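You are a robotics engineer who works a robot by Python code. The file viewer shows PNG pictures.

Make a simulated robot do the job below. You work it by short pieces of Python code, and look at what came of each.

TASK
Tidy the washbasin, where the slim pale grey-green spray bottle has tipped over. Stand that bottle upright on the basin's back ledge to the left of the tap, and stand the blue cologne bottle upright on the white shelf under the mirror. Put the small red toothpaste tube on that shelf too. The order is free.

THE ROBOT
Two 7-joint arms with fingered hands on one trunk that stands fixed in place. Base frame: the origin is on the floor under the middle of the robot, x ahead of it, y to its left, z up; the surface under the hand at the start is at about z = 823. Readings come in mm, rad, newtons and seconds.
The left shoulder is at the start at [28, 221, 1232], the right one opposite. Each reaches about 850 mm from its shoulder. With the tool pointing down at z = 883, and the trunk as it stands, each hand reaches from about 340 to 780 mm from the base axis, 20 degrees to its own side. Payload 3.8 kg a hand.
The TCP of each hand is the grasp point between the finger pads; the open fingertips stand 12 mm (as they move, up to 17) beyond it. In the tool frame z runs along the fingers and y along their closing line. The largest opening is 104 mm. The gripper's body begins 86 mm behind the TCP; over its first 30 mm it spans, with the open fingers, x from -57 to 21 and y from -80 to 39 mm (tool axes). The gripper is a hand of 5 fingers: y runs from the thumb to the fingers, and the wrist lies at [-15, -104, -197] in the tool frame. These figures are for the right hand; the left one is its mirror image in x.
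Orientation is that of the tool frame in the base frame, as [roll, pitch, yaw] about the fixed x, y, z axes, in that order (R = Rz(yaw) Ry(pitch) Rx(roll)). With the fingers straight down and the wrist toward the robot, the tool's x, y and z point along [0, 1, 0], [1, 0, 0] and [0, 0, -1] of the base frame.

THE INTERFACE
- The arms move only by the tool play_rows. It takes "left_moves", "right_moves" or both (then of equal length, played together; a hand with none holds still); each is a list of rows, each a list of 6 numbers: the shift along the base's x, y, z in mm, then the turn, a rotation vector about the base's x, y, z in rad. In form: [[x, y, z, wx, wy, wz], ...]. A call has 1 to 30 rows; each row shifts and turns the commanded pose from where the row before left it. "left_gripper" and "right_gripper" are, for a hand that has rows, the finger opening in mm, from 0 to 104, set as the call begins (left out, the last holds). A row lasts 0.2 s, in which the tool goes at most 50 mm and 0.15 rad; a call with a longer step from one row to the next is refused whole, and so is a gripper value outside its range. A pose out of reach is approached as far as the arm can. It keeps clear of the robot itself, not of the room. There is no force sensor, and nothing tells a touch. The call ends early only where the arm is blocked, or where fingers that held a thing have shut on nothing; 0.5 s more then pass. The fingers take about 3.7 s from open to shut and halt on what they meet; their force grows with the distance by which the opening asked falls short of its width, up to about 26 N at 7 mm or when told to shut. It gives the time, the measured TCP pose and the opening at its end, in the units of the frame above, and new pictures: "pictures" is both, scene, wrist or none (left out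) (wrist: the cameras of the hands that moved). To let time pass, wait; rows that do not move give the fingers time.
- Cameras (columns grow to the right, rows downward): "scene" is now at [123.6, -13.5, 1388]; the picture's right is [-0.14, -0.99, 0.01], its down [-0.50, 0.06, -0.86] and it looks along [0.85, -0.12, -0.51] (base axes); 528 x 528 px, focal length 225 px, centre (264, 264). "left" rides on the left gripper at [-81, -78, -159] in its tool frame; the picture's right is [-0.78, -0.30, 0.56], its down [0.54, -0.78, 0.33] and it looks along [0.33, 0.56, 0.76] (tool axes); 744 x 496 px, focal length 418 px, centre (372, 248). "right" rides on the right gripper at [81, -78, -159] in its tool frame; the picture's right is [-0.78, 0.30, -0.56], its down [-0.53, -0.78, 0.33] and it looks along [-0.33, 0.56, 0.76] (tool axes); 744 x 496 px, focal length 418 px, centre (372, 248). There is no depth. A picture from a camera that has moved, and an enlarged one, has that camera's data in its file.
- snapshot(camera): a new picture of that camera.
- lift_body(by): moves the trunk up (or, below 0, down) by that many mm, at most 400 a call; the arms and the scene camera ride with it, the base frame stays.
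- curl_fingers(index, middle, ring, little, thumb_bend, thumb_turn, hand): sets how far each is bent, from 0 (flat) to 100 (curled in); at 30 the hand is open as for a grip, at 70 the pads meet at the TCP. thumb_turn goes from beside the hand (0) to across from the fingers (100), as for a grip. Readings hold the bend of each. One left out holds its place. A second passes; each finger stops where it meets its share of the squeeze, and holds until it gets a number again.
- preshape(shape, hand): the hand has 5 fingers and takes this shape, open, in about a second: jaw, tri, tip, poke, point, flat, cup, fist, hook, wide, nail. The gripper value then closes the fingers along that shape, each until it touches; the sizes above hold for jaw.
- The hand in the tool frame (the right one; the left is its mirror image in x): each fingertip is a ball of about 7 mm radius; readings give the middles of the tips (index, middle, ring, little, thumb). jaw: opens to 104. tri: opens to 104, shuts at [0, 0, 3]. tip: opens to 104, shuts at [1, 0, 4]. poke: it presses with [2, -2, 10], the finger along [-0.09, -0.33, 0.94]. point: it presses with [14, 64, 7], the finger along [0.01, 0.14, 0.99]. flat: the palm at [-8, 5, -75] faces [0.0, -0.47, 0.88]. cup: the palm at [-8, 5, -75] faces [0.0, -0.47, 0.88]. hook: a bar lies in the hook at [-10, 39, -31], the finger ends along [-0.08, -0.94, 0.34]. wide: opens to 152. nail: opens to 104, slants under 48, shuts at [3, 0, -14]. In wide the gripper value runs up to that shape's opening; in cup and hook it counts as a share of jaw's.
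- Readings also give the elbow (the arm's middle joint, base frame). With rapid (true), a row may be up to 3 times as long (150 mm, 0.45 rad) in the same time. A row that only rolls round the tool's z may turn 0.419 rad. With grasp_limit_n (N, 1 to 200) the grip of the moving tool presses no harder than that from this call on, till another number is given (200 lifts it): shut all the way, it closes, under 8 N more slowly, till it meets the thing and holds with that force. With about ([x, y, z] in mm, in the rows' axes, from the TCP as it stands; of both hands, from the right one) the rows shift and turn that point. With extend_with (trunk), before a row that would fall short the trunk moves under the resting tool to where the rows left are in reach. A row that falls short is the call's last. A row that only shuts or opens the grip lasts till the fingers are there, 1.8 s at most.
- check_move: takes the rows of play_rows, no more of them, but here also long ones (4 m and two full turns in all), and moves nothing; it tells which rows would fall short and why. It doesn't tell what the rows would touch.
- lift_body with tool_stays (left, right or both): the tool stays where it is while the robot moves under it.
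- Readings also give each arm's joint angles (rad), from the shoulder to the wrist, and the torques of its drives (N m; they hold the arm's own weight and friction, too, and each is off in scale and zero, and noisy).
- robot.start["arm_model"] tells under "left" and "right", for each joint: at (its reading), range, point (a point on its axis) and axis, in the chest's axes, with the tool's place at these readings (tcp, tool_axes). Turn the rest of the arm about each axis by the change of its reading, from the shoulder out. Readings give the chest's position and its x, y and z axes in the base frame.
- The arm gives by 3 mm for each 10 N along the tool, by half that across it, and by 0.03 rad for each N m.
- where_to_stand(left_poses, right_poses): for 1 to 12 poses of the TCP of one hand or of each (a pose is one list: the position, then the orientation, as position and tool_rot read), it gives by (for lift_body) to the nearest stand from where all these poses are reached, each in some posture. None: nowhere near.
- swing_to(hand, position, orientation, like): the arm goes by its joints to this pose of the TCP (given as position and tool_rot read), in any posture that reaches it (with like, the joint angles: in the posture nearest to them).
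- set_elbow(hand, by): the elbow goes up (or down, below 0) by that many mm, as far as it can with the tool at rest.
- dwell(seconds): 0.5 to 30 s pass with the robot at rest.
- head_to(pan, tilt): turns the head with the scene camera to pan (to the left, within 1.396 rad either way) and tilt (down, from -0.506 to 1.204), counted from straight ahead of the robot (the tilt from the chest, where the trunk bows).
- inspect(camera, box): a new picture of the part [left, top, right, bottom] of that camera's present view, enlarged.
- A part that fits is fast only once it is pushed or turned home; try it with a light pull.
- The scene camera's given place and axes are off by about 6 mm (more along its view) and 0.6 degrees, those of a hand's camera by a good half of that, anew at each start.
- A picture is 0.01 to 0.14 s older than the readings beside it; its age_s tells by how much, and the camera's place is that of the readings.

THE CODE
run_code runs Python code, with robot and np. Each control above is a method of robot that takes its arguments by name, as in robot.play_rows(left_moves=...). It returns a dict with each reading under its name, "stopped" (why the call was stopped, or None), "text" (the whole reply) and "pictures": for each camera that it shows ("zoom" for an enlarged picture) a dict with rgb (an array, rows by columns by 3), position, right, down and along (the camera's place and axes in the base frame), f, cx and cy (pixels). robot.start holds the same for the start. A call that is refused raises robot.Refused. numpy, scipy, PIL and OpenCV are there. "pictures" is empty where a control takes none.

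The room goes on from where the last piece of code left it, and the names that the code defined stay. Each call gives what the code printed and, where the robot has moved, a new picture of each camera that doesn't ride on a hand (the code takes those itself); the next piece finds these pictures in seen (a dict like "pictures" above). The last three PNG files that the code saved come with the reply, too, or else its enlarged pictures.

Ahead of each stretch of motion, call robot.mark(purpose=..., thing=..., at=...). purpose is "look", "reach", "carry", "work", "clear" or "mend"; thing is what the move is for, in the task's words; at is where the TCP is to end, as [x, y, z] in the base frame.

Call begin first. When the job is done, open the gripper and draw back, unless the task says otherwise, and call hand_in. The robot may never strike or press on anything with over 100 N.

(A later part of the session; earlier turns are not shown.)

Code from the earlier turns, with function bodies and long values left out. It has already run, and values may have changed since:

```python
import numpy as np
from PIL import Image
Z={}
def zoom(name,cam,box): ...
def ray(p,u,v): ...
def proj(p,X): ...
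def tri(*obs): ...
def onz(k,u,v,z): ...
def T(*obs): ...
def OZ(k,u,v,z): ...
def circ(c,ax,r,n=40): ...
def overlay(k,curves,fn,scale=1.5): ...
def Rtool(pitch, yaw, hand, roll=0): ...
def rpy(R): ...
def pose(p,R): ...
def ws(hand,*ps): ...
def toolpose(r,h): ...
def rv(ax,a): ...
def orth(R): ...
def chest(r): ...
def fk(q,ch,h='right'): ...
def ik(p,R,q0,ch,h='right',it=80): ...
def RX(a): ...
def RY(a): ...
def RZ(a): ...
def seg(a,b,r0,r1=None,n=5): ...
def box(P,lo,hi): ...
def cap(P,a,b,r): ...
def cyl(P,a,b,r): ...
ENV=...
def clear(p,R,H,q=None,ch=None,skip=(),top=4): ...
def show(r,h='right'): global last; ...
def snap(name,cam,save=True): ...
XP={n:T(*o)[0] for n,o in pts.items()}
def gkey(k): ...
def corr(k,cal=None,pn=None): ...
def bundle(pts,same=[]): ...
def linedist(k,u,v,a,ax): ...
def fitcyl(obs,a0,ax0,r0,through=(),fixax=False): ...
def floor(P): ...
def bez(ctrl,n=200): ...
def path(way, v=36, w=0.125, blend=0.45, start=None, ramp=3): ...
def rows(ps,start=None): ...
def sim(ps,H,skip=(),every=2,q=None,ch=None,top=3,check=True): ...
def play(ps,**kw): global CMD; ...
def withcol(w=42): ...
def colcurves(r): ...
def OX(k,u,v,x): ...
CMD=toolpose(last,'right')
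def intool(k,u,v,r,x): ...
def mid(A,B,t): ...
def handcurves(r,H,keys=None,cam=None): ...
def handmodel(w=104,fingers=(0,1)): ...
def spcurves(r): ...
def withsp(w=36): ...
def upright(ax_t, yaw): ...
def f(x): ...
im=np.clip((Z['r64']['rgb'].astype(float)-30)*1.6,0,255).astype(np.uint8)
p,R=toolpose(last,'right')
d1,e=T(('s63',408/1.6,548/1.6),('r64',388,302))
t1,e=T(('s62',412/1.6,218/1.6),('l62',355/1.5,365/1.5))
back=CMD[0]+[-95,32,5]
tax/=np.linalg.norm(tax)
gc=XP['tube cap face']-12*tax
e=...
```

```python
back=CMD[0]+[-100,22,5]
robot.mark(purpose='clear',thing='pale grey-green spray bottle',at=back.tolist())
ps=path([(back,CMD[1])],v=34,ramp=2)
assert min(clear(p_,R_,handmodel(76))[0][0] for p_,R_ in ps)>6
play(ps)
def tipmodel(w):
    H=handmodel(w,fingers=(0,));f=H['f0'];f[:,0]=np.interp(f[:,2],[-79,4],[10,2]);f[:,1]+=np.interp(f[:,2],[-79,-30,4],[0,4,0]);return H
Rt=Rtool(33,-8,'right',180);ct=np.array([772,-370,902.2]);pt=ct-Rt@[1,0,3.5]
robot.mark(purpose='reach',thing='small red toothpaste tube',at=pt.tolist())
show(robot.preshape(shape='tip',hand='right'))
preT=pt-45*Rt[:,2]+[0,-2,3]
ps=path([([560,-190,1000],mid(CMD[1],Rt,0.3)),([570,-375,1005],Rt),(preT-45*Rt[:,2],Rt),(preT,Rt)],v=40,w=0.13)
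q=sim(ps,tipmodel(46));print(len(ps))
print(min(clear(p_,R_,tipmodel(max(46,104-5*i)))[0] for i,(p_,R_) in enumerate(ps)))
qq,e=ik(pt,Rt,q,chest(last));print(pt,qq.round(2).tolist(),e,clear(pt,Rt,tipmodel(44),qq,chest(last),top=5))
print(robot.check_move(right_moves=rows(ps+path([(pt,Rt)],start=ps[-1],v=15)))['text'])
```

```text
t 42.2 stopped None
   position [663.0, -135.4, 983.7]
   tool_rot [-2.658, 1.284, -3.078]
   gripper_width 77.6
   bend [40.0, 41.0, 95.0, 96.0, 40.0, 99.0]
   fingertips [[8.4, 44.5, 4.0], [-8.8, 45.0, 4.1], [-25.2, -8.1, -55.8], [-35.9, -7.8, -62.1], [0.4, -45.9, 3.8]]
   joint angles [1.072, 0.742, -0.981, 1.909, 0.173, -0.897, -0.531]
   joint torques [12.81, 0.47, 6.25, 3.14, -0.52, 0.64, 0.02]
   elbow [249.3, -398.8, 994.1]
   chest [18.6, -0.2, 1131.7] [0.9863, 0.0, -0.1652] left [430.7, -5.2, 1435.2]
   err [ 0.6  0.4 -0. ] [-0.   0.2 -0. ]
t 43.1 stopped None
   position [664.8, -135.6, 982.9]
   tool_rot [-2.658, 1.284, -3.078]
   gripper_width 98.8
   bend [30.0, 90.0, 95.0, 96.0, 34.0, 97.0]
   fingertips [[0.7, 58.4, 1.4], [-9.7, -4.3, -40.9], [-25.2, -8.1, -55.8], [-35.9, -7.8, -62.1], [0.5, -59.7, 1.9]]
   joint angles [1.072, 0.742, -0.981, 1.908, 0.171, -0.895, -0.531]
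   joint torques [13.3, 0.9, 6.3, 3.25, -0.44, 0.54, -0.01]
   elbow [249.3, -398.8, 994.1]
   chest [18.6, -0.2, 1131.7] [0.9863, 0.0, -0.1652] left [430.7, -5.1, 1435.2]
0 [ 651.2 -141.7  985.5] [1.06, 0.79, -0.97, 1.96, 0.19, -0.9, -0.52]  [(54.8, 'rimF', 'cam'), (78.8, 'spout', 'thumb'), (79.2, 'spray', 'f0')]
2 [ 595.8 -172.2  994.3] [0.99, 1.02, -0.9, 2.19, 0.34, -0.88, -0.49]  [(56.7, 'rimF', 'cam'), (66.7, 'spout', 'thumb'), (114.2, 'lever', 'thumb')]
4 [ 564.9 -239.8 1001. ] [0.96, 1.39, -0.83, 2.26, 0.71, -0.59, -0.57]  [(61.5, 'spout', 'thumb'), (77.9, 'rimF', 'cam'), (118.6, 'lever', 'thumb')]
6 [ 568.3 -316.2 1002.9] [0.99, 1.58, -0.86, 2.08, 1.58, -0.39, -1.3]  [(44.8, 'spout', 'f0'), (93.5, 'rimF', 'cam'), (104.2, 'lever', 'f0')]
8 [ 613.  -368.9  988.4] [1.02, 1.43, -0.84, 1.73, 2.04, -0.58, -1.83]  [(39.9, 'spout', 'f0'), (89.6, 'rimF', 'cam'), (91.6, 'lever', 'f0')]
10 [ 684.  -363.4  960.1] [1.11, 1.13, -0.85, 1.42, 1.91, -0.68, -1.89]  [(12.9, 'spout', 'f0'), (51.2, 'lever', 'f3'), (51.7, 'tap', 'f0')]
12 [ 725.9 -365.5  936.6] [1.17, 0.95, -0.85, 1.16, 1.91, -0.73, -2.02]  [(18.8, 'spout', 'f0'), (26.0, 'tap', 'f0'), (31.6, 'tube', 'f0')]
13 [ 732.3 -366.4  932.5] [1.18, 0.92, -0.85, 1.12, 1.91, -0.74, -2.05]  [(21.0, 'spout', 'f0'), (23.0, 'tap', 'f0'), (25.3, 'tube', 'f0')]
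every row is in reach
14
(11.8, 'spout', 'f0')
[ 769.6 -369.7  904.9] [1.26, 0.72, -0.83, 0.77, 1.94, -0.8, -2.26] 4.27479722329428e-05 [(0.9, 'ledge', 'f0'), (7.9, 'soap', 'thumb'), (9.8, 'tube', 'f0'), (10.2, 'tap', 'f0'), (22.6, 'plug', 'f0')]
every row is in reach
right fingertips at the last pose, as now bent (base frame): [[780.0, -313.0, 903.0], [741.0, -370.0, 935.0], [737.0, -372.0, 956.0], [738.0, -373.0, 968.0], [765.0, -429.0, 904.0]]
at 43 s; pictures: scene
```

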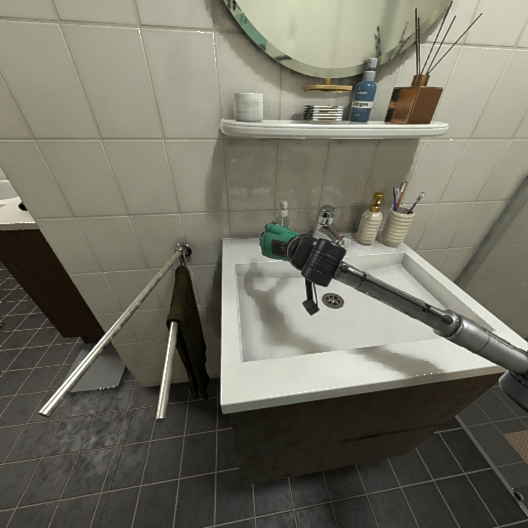

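```python
preT=pt-36*Rt[:,2]+[0,-4,3]
ps=path([([560,-190,1000],mid(CMD[1],Rt,0.35)),([570,-385,1005],Rt),(preT-50*Rt[:,2]+[0,-15,0],Rt),(preT,Rt)],v=32,w=0.13)
m=min(clear(p_,R_,tipmodel(max(46,104-5*i)))[0] for i,(p_,R_) in enumerate(ps));print(m,len(ps));assert m[0]>12
play(ps,right_gripper=42,grasp_limit_n=8)
def tubecurves(c,ax):
    return [circ(c,ax,12.3),circ(c-19*ax,ax,12.3),np.array([c,c-83*ax])]
p,R=toolpose(last,'right');tips=[p+R@np.array(t) for t in last['right_fingertips']];print(np.array(tips))
tc=tubecurves(XP['tube cap face'],tax)
snap('r70','right',False);overlay('r70',tc+tips+[circ([779,-445,z],[0,0,1],30) for z in (900,915)]+[circ([759,-274,895],[0,0,1],27)],'a.png',1.5)
zoom('l70','left',[594,40,744,140]);overlay('l70',tc+tips,'b.png',1.3)
zoom('s70','scene',[305,190,393,278]);overlay('s70',tc+tips,'c.png',1.5)
```

```text
(17.3, 'tube', 'f0') 17
t 47.0 stopped None
   position [741.6, -370.0, 925.9]
   tool_rot [3.14, 0.997, 3.0]
   gripper_width 42.3
   bend [54.0, 93.0, 95.0, 96.0, 54.0, 100.0]
   fingertips [[-0.2, 27.5, 4.0], [-8.8, -3.8, -47.3], [-25.6, -8.3, -55.0], [-35.9, -7.8, -62.1], [0.3, -28.1, 4.0]]
   joint angles [1.208, 0.881, -0.873, 1.035, 1.944, -0.747, -2.11]
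   joint torques [15.05, 4.18, 5.91, 3.38, 0.78, 0.65, 0.0]
   elbow [241.2, -428.7, 1036.4]
   chest [18.6, -0.2, 1131.5] [0.9862, 0.0, -0.1654] left [430.6, -5.2, 1435.3]
   err [ 1.9 -0.5 -1.7] [ 0.  -0.1 -0. ]
[[ 748.9 -343.3  923.9]
 [ 706.5 -368.9  959. ]
 [ 708.5 -373.7  977.2]
 [ 708.2 -373.2  989.8]
 [ 740.8 -398.3  923.5]]
at 47 s; pictures: scene, a.png, b.png, c.png
```

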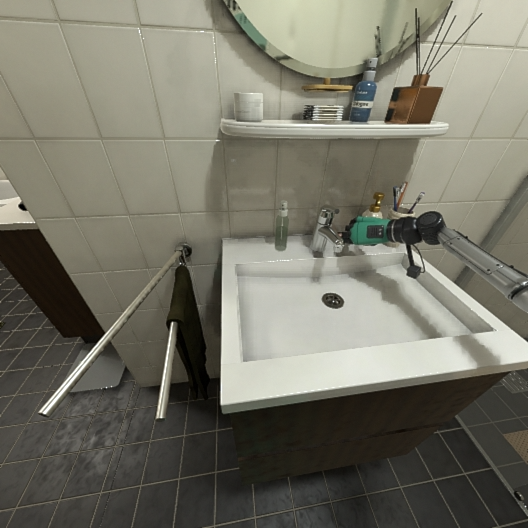

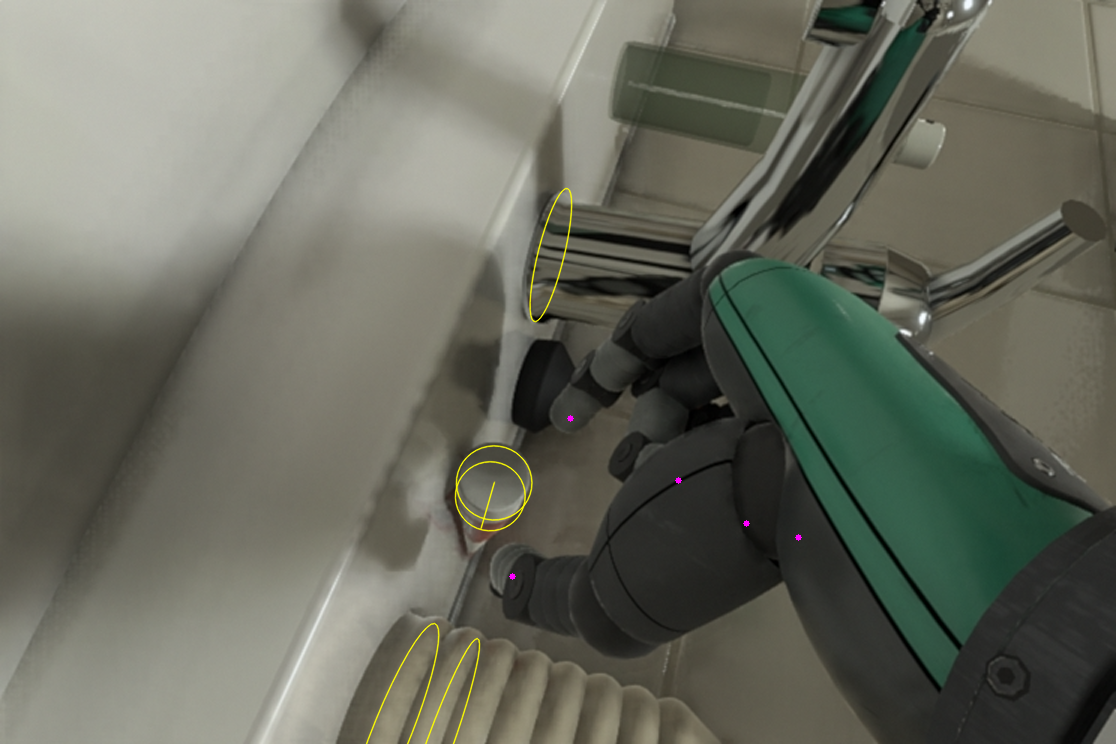

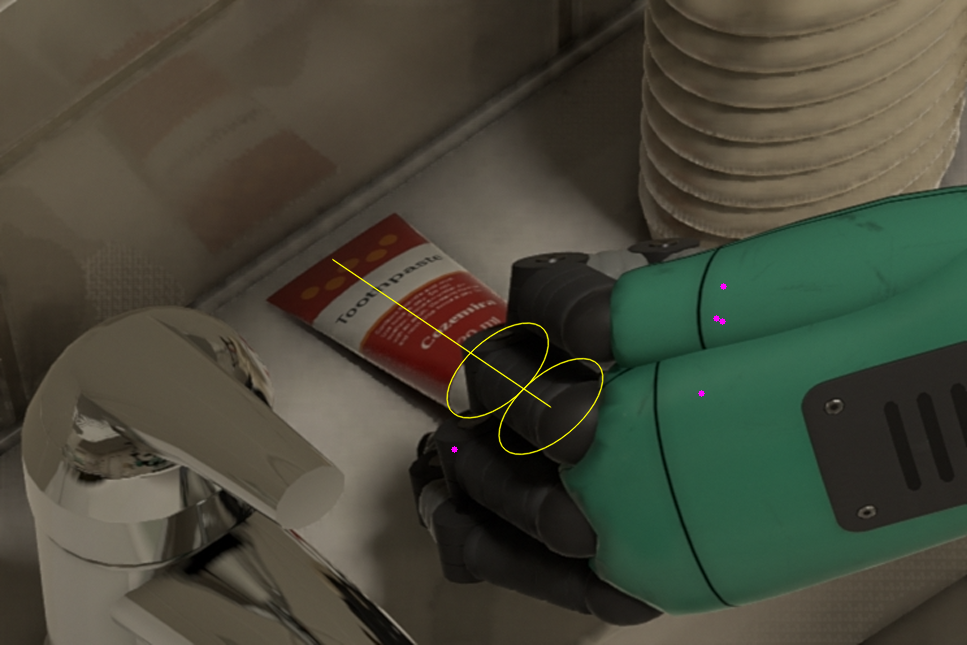

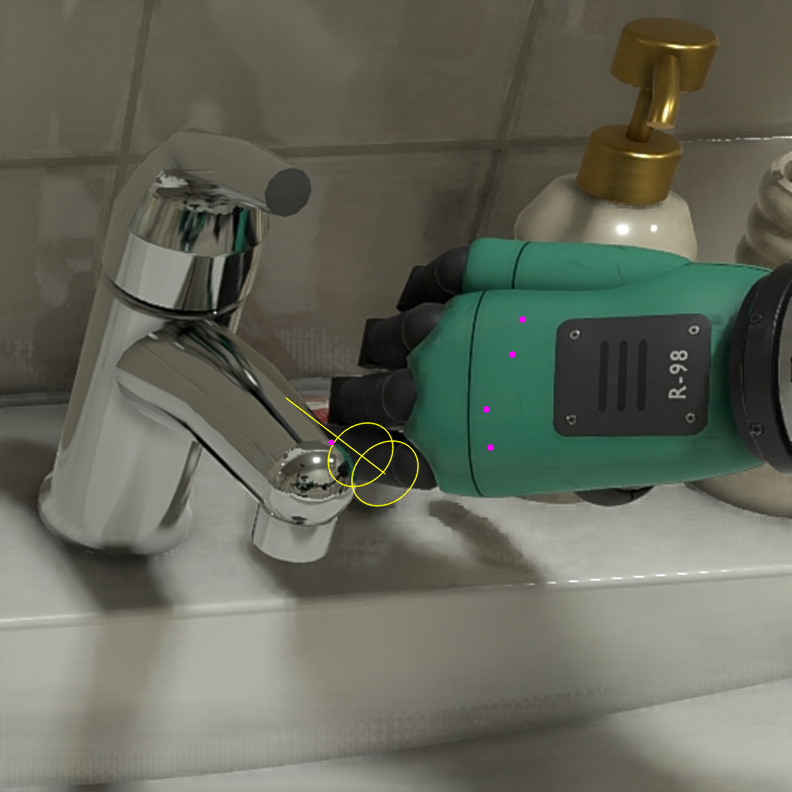

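```python
so,_,sor=fitcyl([('r70',420/1.5,611/1.5),('r70',465/1.5,628/1.5),('r70',535/1.5,650/1.5),('r70',640/1.5,688/1.5),('l70',640/1.3,180/1.3),('l70',642/1.3,100/1.3),('s35',906/2,115/2),('s40',813/2,165/2),('r20',123,85),('r20',200,186),('r20',292,165),('r20',225,58),('r40',830/1.4,265/1.4),('r40',955/1.4,318/1.4)],[780,-445,940],[0,0,1],30,fixax=True)
ENV['soap']=lambda P:np.minimum(cyl(P,[so[0],so[1],893],[so[0],so[1],1006],sor+0.7),np.minimum(cap(P,[779,-445,1000],[779,-445,1050],14),cap(P,[779,-445,1048],[738,-432,1045],6)))
Rt=Rtool(33,-8,'right',180);ct=np.array([770,-369.3,903.2]);pt=ct-Rt@[0,0,4]
print(pt,clear(pt+[1.5,0,-1],Rt,tipmodel(39),top=5))
assert clear(pt+[1.5,0,-1],Rt,tipmodel(39),skip=('ledge',))[0][0]>4
ps=path([(pt-12*Rt[:,2]+[0,0,1],Rt),(pt,Rt)],v=11,ramp=2)
play(ps,right_gripper=38)
p,R=toolpose(last,'right');tips=[p+R@np.array(t) for t in last['right_fingertips']];print(np.array(tips)[[0,4]])
def bright(k,curves,fn,g=1.8,scale=1.3):
    Z[k[0]+'tmp']=dict(Z[k]);Z[k[0]+'tmp']['rgb']=np.clip(Z[k]['rgb'].astype(float)*g,0,255).astype(np.uint8);overlay(k[0]+'tmp',curves,fn,scale)
zoom('r71','right',[210,220,540,440]);bright('r71',tc+tips,'a.png')
```

```text
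a [ 774.7 -441.5  940. ] ax [0.0, 0.0, 1.0] r 28.1 res [ 0.2 -0.2  0.5  0.2  1.6  1.9  0.6 -0.  -1.8 -0.7  0.8 -0.9 -2.2  0.1]
[ 766.7 -368.8  905.4] [(0.4, 'ledge', 'f0'), (7.3, 'soap', 'thumb'), (8.1, 'tube', 'thumb'), (10.4, 'tap', 'f0'), (24.9, 'plug', 'f0')]
t 48.6 stopped None
   position [766.5, -369.5, 904.1]
   tool_rot [3.14, 0.997, 2.999]
   gripper_width 39.2
   bend [55.0, 93.0, 95.0, 96.0, 55.0, 100.0]
   fingertips [[-0.2, 25.5, 3.8], [-8.8, -3.8, -47.3], [-25.5, -7.4, -54.7], [-36.1, -7.9, -61.0], [1.1, -26.6, 2.9]]
   joint angles [1.257, 0.731, -0.845, 0.787, 1.953, -0.792, -2.255]
   joint torques [16.92, 2.61, 4.71, 3.79, 0.94, 0.36, -0.03]
   elbow [272.6, -399.7, 1035.1]
   chest [18.6, -0.2, 1131.5] [0.9862, 0.0, -0.1654] left [430.6, -5.2, 1435.2]
   err [-0.2 -0.7 -1.3] [ 0.  -0.1 -0.1]
[[ 773.4 -344.7  902.2]
 [ 764.6 -396.1  901.6]]
at 49 s; pictures: scene, a.png
```

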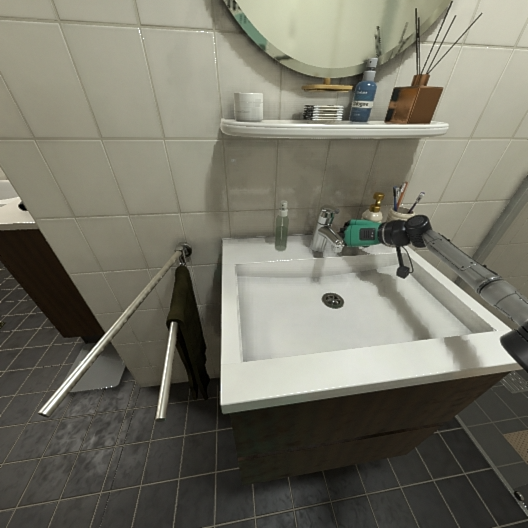

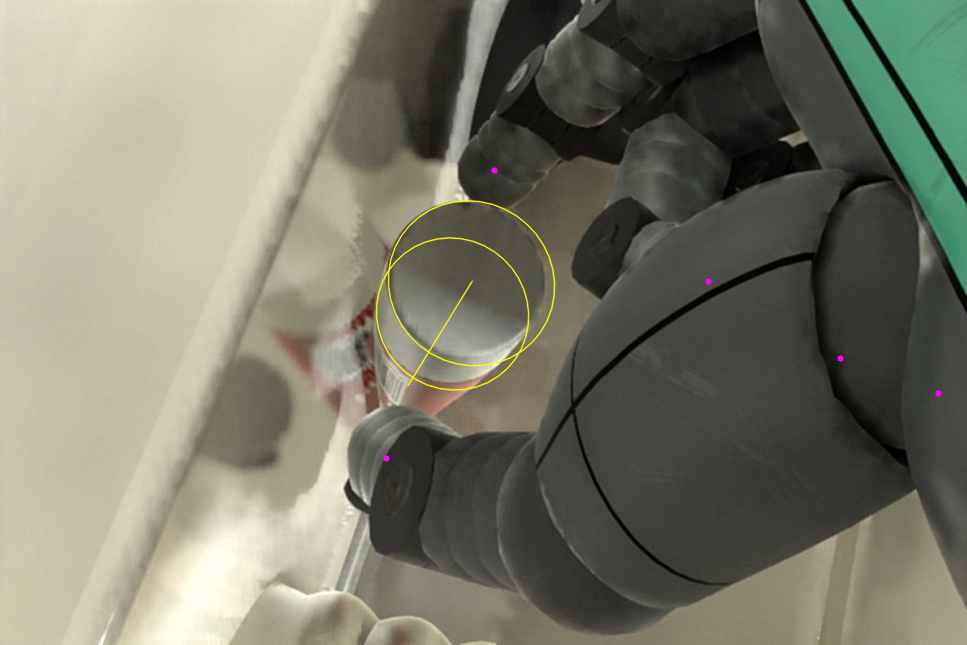

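```python
show(robot.play_rows(right_moves=[[0,0,0,0,0,0]],right_gripper=0,grasp_limit_n=8))
p,R=toolpose(last,'right');tips=[p+R@np.array(t) for t in last['right_fingertips']];print(np.array(tips)[[0,4]])
zoom('r72','right',[210,220,540,440]);bright('r72',tc+tips,'a.png')
tube_r=last
tb_c=R.T@(XP['tube cap face']-p);tb_ax=R.T@tax
def withtube(w=22):
    H=tipmodel(w);H['obj']=seg(tb_c-10*tb_ax,tb_c-72*tb_ax,12.5,12,5);return H
Rq=Rtool(33,-12,'right',180);pq=np.array([742,-132,1244.])
ps=path([(CMD[0]+[-14,0,42],CMD[1]),([610,-372,1060],CMD[1]),([560,-270,1190],Rq),([580,-150,1300],Rq),(pq+[-75,0,48],Rq)],v=38,ramp=4)
q=sim(ps,withtube(),skip=('tube',));print(len(ps))
```

```text
t 50.3 stopped None
   position [766.6, -369.3, 904.2]
   tool_rot [3.14, 0.997, 3.0]
   gripper_width 23.5
   bend [62.0, 96.0, 99.0, 99.0, 61.0, 100.0]
   fingertips [[-0.1, 16.9, 3.9], [-7.9, -3.0, -52.5], [-25.7, -6.8, -61.0], [-36.6, -7.7, -66.0], [0.5, -17.7, 1.9]]
   joint angles [1.257, 0.731, -0.845, 0.787, 1.953, -0.792, -2.257]
   joint torques [16.7, 2.99, 4.54, 3.79, 0.86, 0.48, -0.02]
   elbow [272.6, -399.7, 1035.1]
   chest [18.7, -0.2, 1131.5] [0.9862, 0.0, -0.1655] left [430.8, -5.2, 1435.2]
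[[ 772.3 -353.   902.2]
 [ 765.4 -387.   902.7]]
0 [ 763.7 -368.8  914.4] [1.25, 0.77, -0.85, 0.85, 1.94, -0.79, -2.21]  [(-0.8, 'ledge', 'obj'), (7.2, 'wall', 'obj'), (16.4, 'soap', 'thumb')]
2 [ 739.4 -369.2  954.1] [1.25, 0.91, -0.88, 1.08, 1.91, -0.77, -2.03]  [(25.2, 'tap', 'f0'), (25.6, 'spout', 'f0'), (27.1, 'soap', 'thumb')]
4 [ 681.8 -370.4 1003.3] [1.21, 1.15, -0.87, 1.42, 1.9, -0.75, -1.83]  [(37.2, 'soap', 'obj'), (40.8, 'spout', 'f0'), (45.8, 'lever', 'f0')]
6 [ 626.8 -363.1 1054.2] [1.22, 1.36, -0.84, 1.68, 1.91, -0.75, -1.65]  [(66.3, 'lever', 'obj'), (67.6, 'soap', 'obj'), (72.5, 'tap', 'obj')]
8 [ 590.3 -331.3 1111.7] [1.31, 1.42, -0.8, 1.86, 1.79, -0.81, -1.38]  [(67.8, 'lever', 'obj'), (97.4, 'shelf', 'obj'), (101.2, 'tap', 'obj')]
10 [ 571.2 -285.2 1168.6] [1.46, 1.32, -0.77, 1.94, 1.61, -0.98, -1.1]  [(59.9, 'shelf', 'obj'), (105.2, 'lever', 'obj'), (120.9, 'swab', 'obj')]
12 [ 566.9 -233.2 1223.3] [1.64, 1.11, -0.77, 1.91, 1.47, -1.17, -0.91]  [(47.2, 'shelf', 'obj'), (105.4, 'swab', 'obj'), (159.6, 'lever', 'obj')]
14 [ 578.2 -177.8 1273.6] [1.81, 0.87, -0.82, 1.78, 1.37, -1.3, -0.82]  [(43.8, 'shelf', 'obj'), (92.9, 'swab', 'obj'), (152.0, 'jar', 'obj')]
16 [ 625.1 -140.7 1295.9] [1.9, 0.67, -0.89, 1.54, 1.29, -1.3, -0.87]  [(38.7, 'shelf', 'obj'), (58.1, 'swab', 'obj'), (92.2, 'jar', 'obj')]
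18 [ 661.3 -133.2 1292.5] [1.91, 0.58, -0.92, 1.38, 1.27, -1.25, -0.95]  [(35.4, 'shelf', 'obj'), (39.8, 'swab', 'obj'), (60.2, 'jar', 'obj')]
19 [ 667. -132. 1292.] [1.91, 0.57, -0.92, 1.36, 1.27, -1.24, -0.96]  [(34.9, 'shelf', 'obj'), (38.8, 'swab', 'obj'), (55.5, 'jar', 'obj')]
every row is in reach
20
at 50 s; pictures: scene, a.png
```

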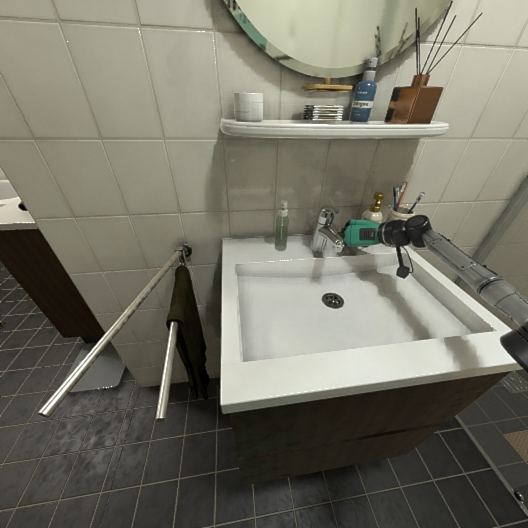

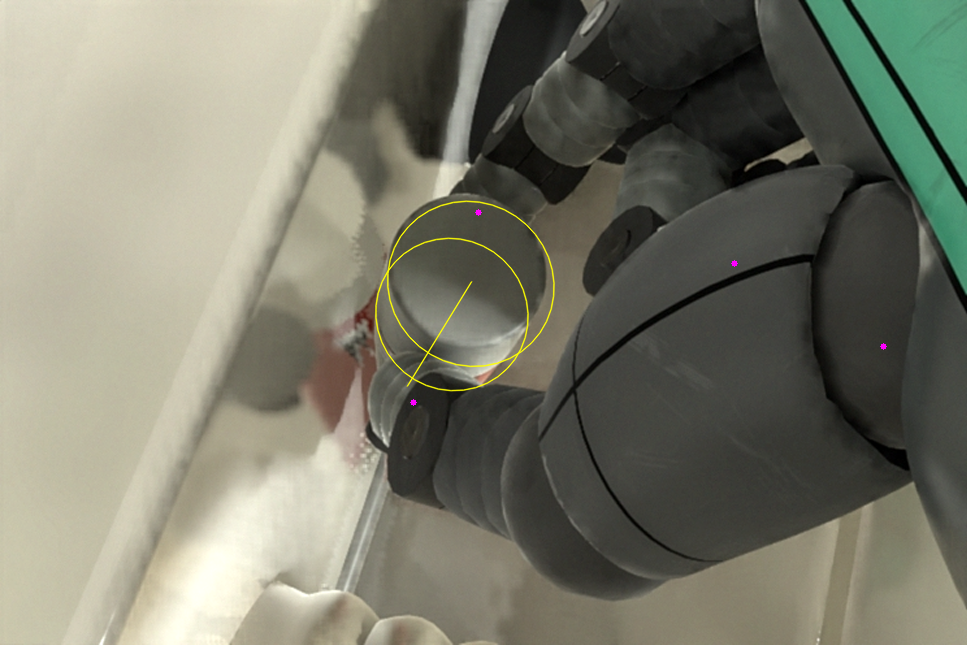

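```python
Rq=Rtool(33,-8,'right',180)
robot.mark(purpose='carry',thing='small red toothpaste tube',at=pq.tolist())
ps=path([(CMD[0]+[-14,0,42],CMD[1]),([610,-372,1060],CMD[1]),([560,-270,1190],Rq),([575,-150,1305],Rq),([655,-134,1298],Rq)],v=36,ramp=5)
play(ps)
def tbcurves(r):
    p,R=toolpose(r,'right');return tubecurves(p+R@tb_c,R@tb_ax)
snap('r80','right',False);overlay('r80',tbcurves(last),'a.png',1.4)
zoom('s80','scene',[225,35,345,155]);overlay('s80',tbcurves(last),'b.png',2)
zoom('l80','left',[350,0,710,240]);overlay('l80',tbcurves(last),'c.png',1.4)
```

```text
t 55.0 stopped None
   position [656.3, -133.1, 1297.9]
   tool_rot [-3.141, 0.995, 3.003]
   gripper_width 22.7
   bend [62.0, 100.0, 100.0, 100.0, 61.0, 100.0]
   fingertips [[-0.1, 16.9, 3.9], [-7.4, -1.9, -57.9], [-25.1, -4.0, -65.8], [-37.2, -5.0, -69.9], [1.6, -19.1, 1.7]]
   joint angles [1.915, 0.602, -0.918, 1.368, 1.363, -1.236, -1.025]
   joint torques [15.54, -1.12, 5.23, 0.67, 0.0, 1.1, 0.0]
   elbow [303.0, -368.9, 1189.9]
   chest [17.7, -0.3, 1133.6] [0.9865, 0.0, -0.1635] left [430.9, -5.1, 1435.1]
   err [ 1.3  0.9 -0.1] [-0. -0.  0.]
at 55 s; pictures: scene, a.png, b.png, c.png
```

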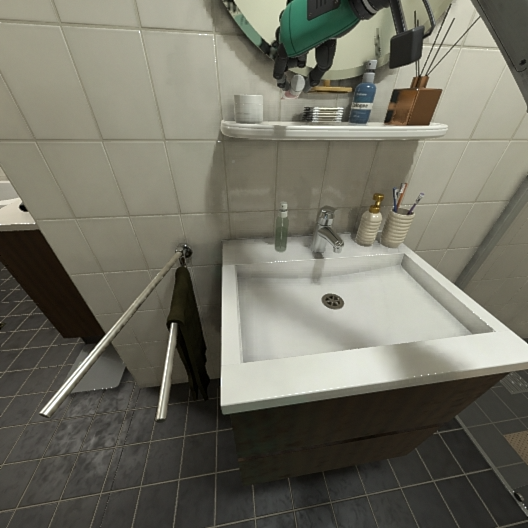

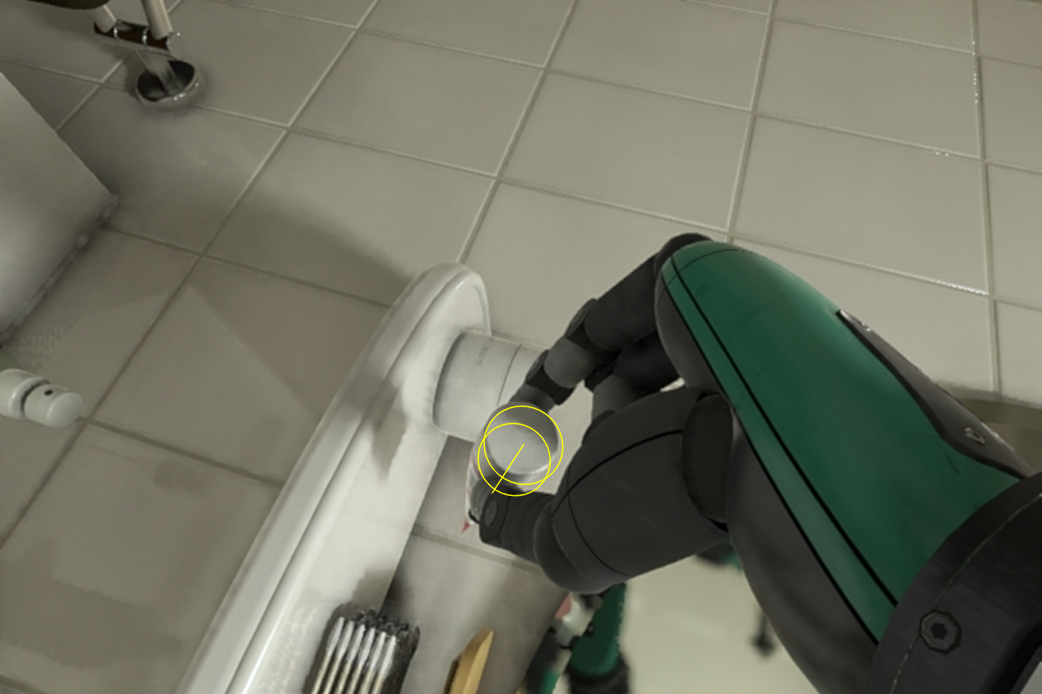

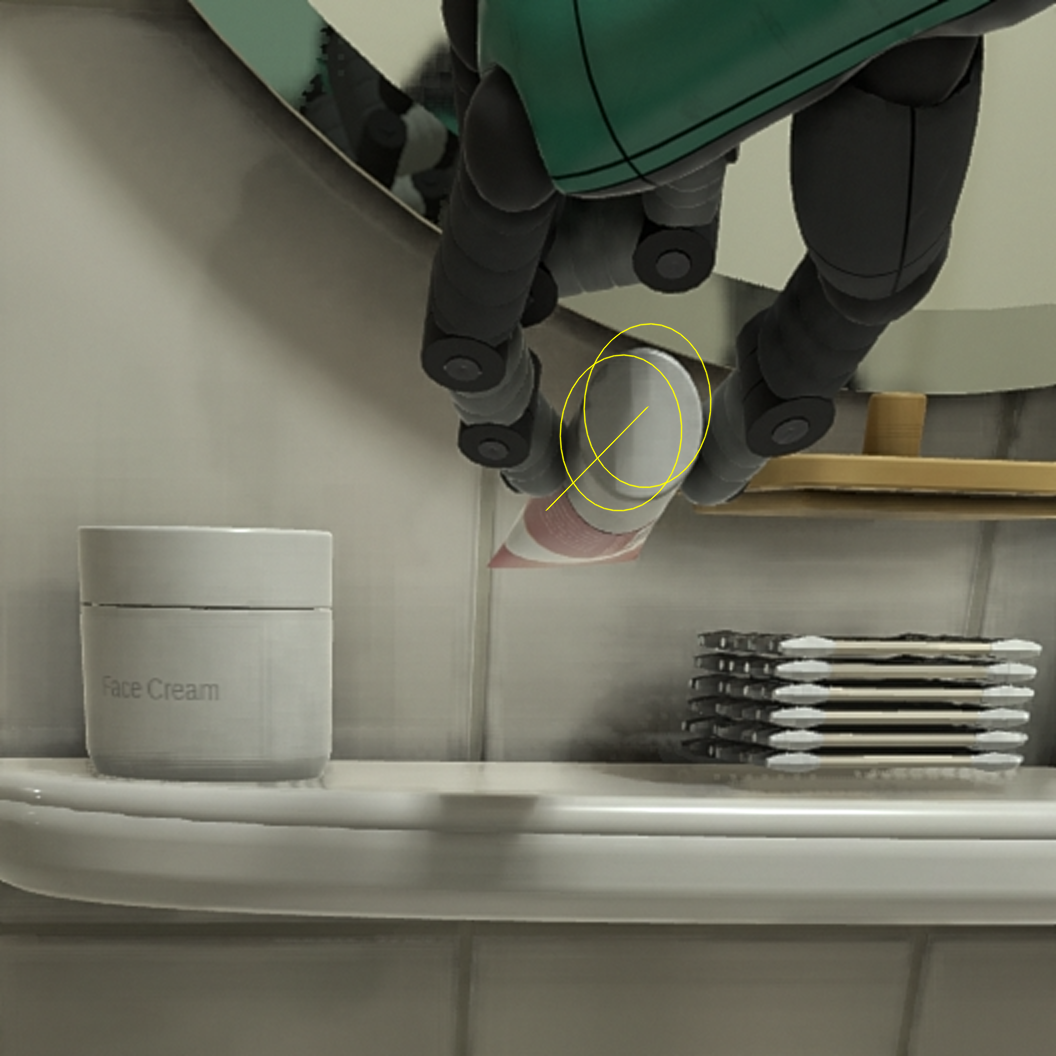

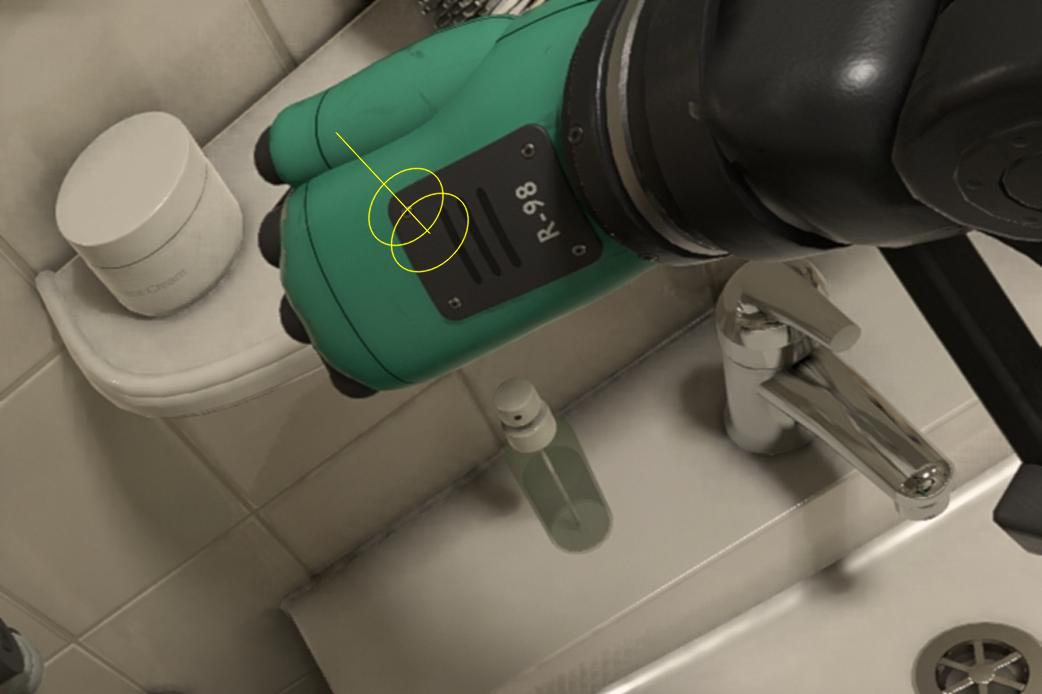

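```python
p,R=toolpose(last,'right')
cf,e=T(('s80',642/2,423/2),('r80',520/1.4,440/1.4));print('cap face',cf,e,'model',p+R@tb_c)
cR,e=T(('s80',638/2,560/2),('r80',462/1.4,533/1.4));print('crimp R',cR,e)
print('scene: cap',OX('s80',642/2,423/2,644),'crimps',OX('s80',488/2,568/2,725),OX('s80',638/2,560/2,722),'cap rear bottom',OX('s80',615/2,535/2,660),'thumb low',OX('s80',712/2,504/2,656),'index low',OX('s80',535/2,496/2,662))
print('right: cap',OX('r80',520/1.4,440/1.4,644),'crimp R',OX('r80',462/1.4,533/1.4,722))
print('shelf scene',OX('s80',520/2,763/2,842),OX('s80',215/2,779/2,765),'right',OX('r80',425/1.4,495/1.4,842),OX('r80',438/1.4,385/1.4,765))
print('jar right',OX('s80',332/2,650/2,788),'lid left',OX('s80',693/2,510/2,805))
Rq=Rtool(30,-6,'right',180)
for y in (-130,-133,-136):
    pq=np.array([744,y,1244.5]);print(y,clear(pq,Rq,tipmodel(42)))
```

```text
cap face [ 644.8 -133.1 1298.2] [0.6 0.6] model [ 644.4 -133.9 1300.1]
crimp R [ 722.6 -154.7 1278.6] [1.5 1.5]
scene: cap [ 644.  -133.  1297.6] crimps [ 725.  -120.9 1275. ] [ 722.  -155.1 1277.2] cap rear bottom [ 660.  -133.6 1280.7] thumb low [ 656.  -151.8 1286. ] index low [ 662.  -117.1 1286.6]
right: cap [ 644.  -133.2 1298.8] crimp R [ 722.  -154.2 1280.1]
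shelf scene [ 842.  -156.7 1229.7] [ 765.   -61.2 1230.5] right [ 842.  -123.5 1232.4] [ 765.   -78.9 1234.1]
jar right [ 788.   -93.8 1257.3] lid left [ 805.  -190.5 1288.5]
-130 [(-1.4, 'shelf', 'f0'), (14.9, 'swab', 'thumb'), (18.8, 'jar', 'f0'), (84.2, 'mirror', 'f3')]
-133 [(-1.4, 'shelf', 'f0'), (12.2, 'swab', 'thumb'), (20.7, 'jar', 'f0'), (83.8, 'mirror', 'f3')]
-136 [(-1.4, 'shelf', 'f0'), (9.4, 'swab', 'thumb'), (22.6, 'jar', 'f0'), (83.5, 'mirror', 'f3')]
at 55 s; pictures: none, as the robot has not moved
```

```python
Rq=Rtool(29.5,-6,'right',180);pq=np.array([743,-131,1247.])
robot.mark(purpose='carry',thing='small red toothpaste tube',at=pq.tolist())
ps=path([(pq+[-4,0,24],Rq),(pq,Rq)],v=18,ramp=3)
m=min(clear(p_,R_,tipmodel(23))[0] for p_,R_ in ps);print(m,len(ps))
play(ps,grasp_limit_n=6)
zoom('r81','right',[180,180,570,440]);bright('r81',[],'a.png',1.2)
zoom('s81','scene',[230,60,330,160]);overlay('s81',[],'b.png',2)
```

```text
(1.2, 'shelf', 'f0') 9
t 57.2 stopped None
   position [745.2, -131.2, 1246.8]
   tool_rot [-3.134, 1.055, 3.043]
   gripper_width 22.4
   bend [62.0, 100.0, 100.0, 100.0, 61.0, 100.0]
   fingertips [[-0.1, 16.9, 3.9], [-7.4, -1.9, -57.9], [-25.1, -4.0, -65.8], [-37.2, -5.0, -69.9], [0.1, -18.2, 1.8]]
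   joint angles [1.838, 0.476, -0.953, 1.08, 1.372, -1.033, -1.3]
   joint torques [17.32, -0.87, 5.11, 2.18, 0.25, 1.04, 0.01]
   elbow [325.6, -334.1, 1167.0]
   chest [17.8, -0.3, 1133.1] [0.9864, 0.0, -0.1641] left [431.0, -5.1, 1435.1]
   err [ 2.2 -0.2 -0.2] [-0.2  0.1 -0. ]
at 57 s; pictures: scene, a.png, b.png
```

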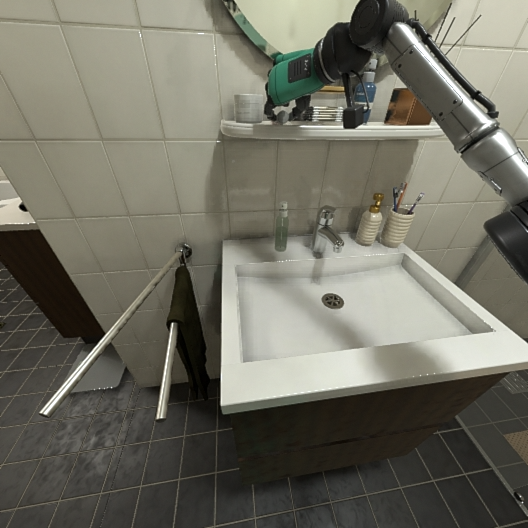

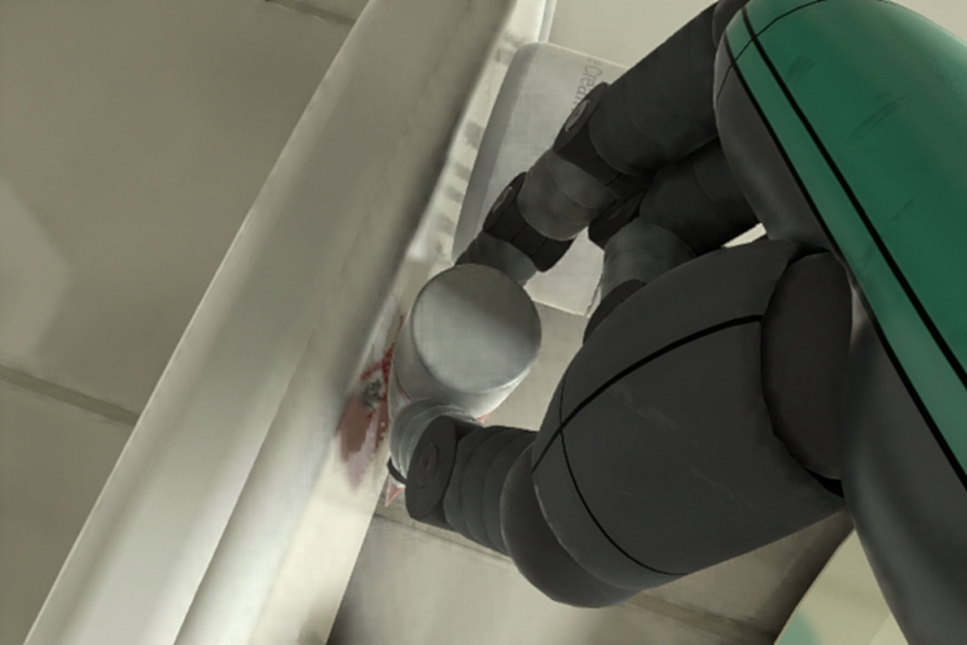

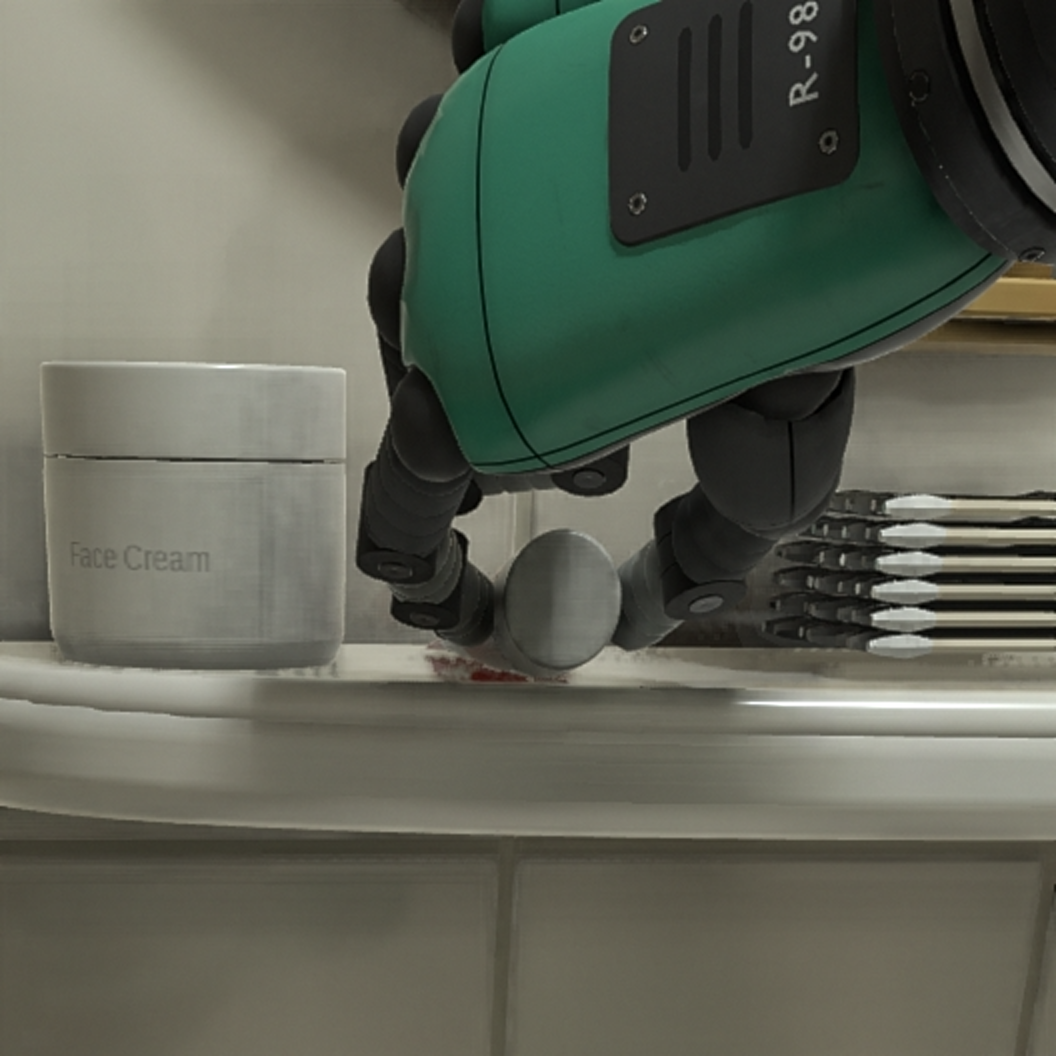

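```python
end=np.array([570,-175,1320.])
robot.mark(purpose='clear',thing='small red toothpaste tube',at=end.tolist())
ps=path([(pq+[-70,4,45],Rq),(end,Rq)],v=36,ramp=3)
m=min(clear(p_,R_,tipmodel(min(70,48+6*i)),skip=('shelf',))[0] for i,(p_,R_) in enumerate(ps));print(m);assert m[0]>8
print(robot.check_move(right_moves=rows(ps))['text'][:40])
show(robot.play_rows(right_moves=[[0,0,0,0,0,0]],right_gripper=40))
play(ps,right_gripper=60)
snap('r90','right',False)
zoom('s90','scene',[215,30,455,270]);overlay('s90',[],'a.png',2)
zoom('s91','scene',[320,45,408,133]);overlay('s91',[circ([817.5,-346.5,z],[0,0,1],r) for z,r in ((1230.5,21),(1300,24),(1351,10))],'b.png',1.6)
snap('l90','left',False);overlay('l90',[XP['jar top'],XP['lever tip'],circ([764.5,-152,1045],[0,0,1],10),circ([764.5,-152,893],[0,0,1],17)],'c.png',1.5)
```

```text
(15.6, 'swab', 'thumb')
every row is in reach
right fingertips a
t 58.8 stopped None
   position [744.9, -131.5, 1247.1]
   tool_rot [-3.134, 1.055, 3.043]
   gripper_width 40.1
   bend [54.0, 93.0, 96.0, 97.0, 53.0, 100.0]
   fingertips [[-0.4, 27.0, 3.9], [-9.5, -3.9, -48.3], [-25.3, -6.4, -57.1], [-37.0, -8.4, -63.7], [0.4, -28.3, 1.6]]
   joint angles [1.838, 0.476, -0.953, 1.08, 1.372, -1.033, -1.3]
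   joint torques [17.39, -1.26, 4.97, 1.88, 0.28, 0.97, -0.01]
   elbow [325.5, -335.0, 1171.7]
   chest [17.7, -0.4, 1133.2] [0.9865, 0.0, -0.1639] left [430.8, -5.1, 1435.2]
t 61.0 stopped None
   position [571.7, -174.6, 1319.1]
   tool_rot [-3.134, 1.059, 3.04]
   gripper_width 61.2
   bend [47.0, 93.0, 95.0, 96.0, 45.0, 100.0]
   fingertips [[0.0, 37.0, 3.7], [-9.0, -4.4, -47.6], [-24.6, -7.6, -56.5], [-35.8, -7.7, -61.3], [0.1, -38.3, 2.4]]
   joint angles [1.904, 0.852, -0.826, 1.684, 1.482, -1.297, -0.969]
   joint torques [12.73, -2.48, 4.84, -1.33, 0.03, 0.87, -0.01]
   elbow [259.1, -425.2, 1180.7]
   chest [16.2, -0.3, 1132.1] [0.9864, 0.0, -0.1646] left [430.5, -5.2, 1435.3]
   err [ 1.7  0.4 -0.9] [-0.2 -0.2 -0.2]
at 61 s; pictures: scene, a.png, b.png, c.png
```

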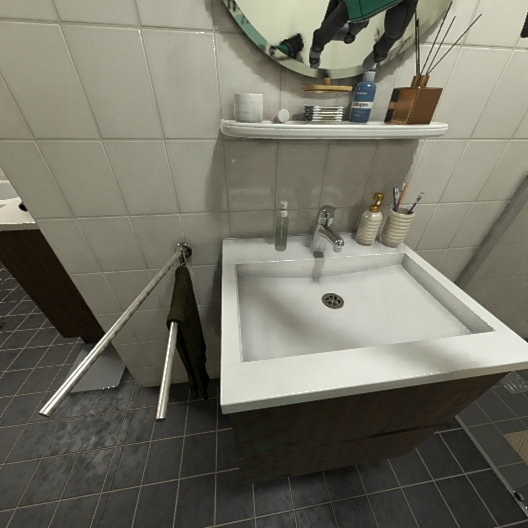

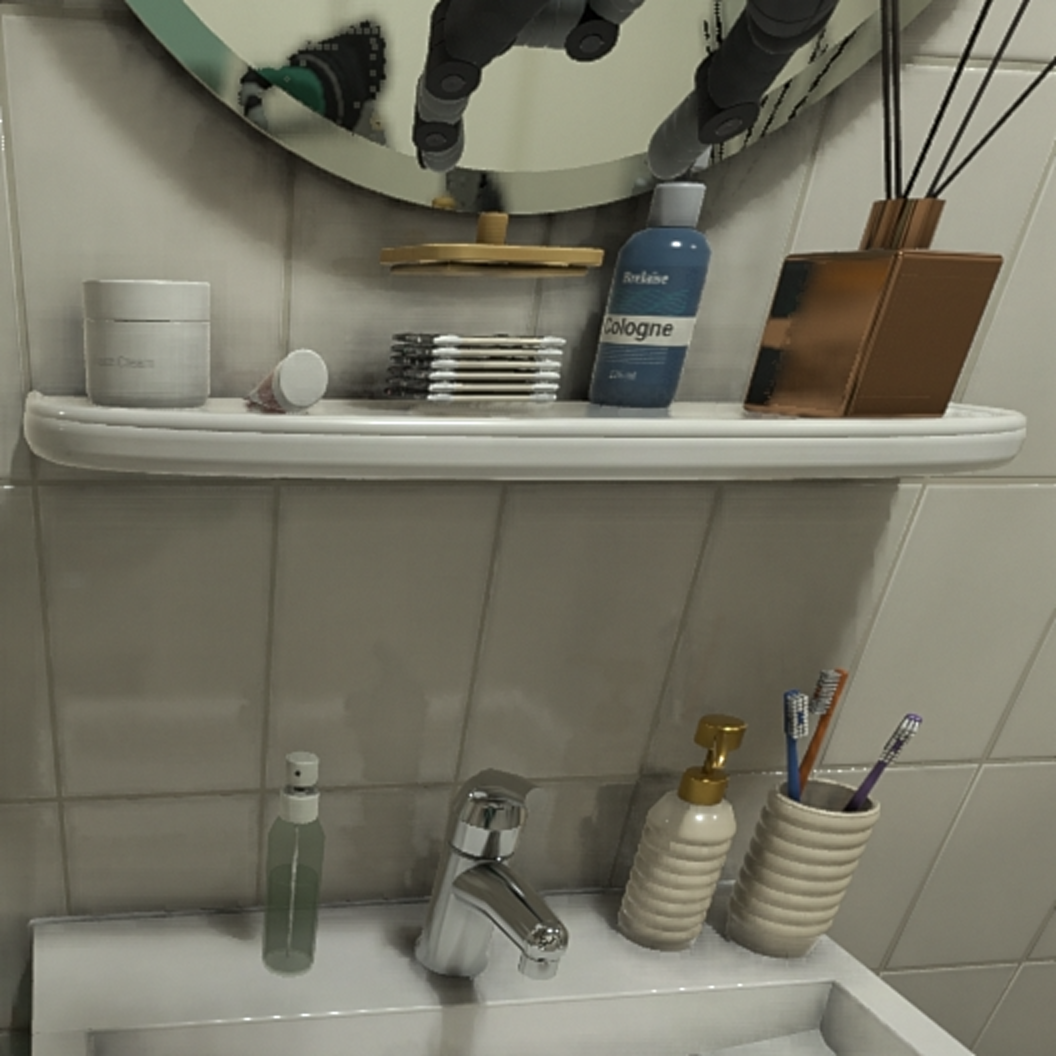

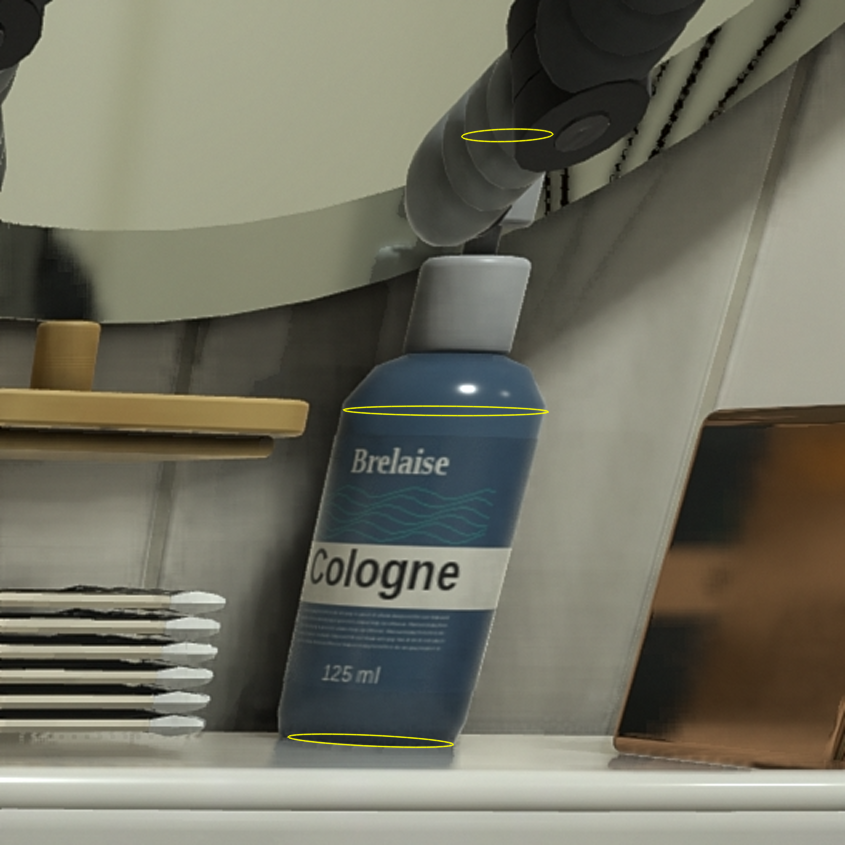

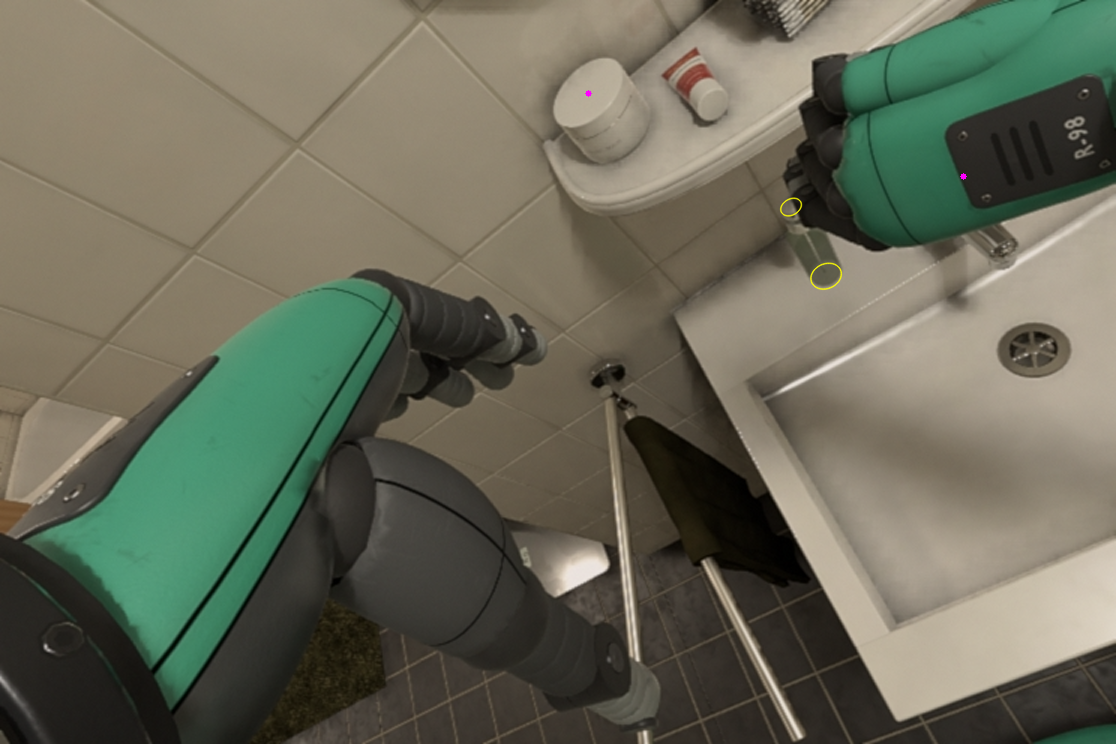

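Request:
hand_in()

```text
Handed in.
```

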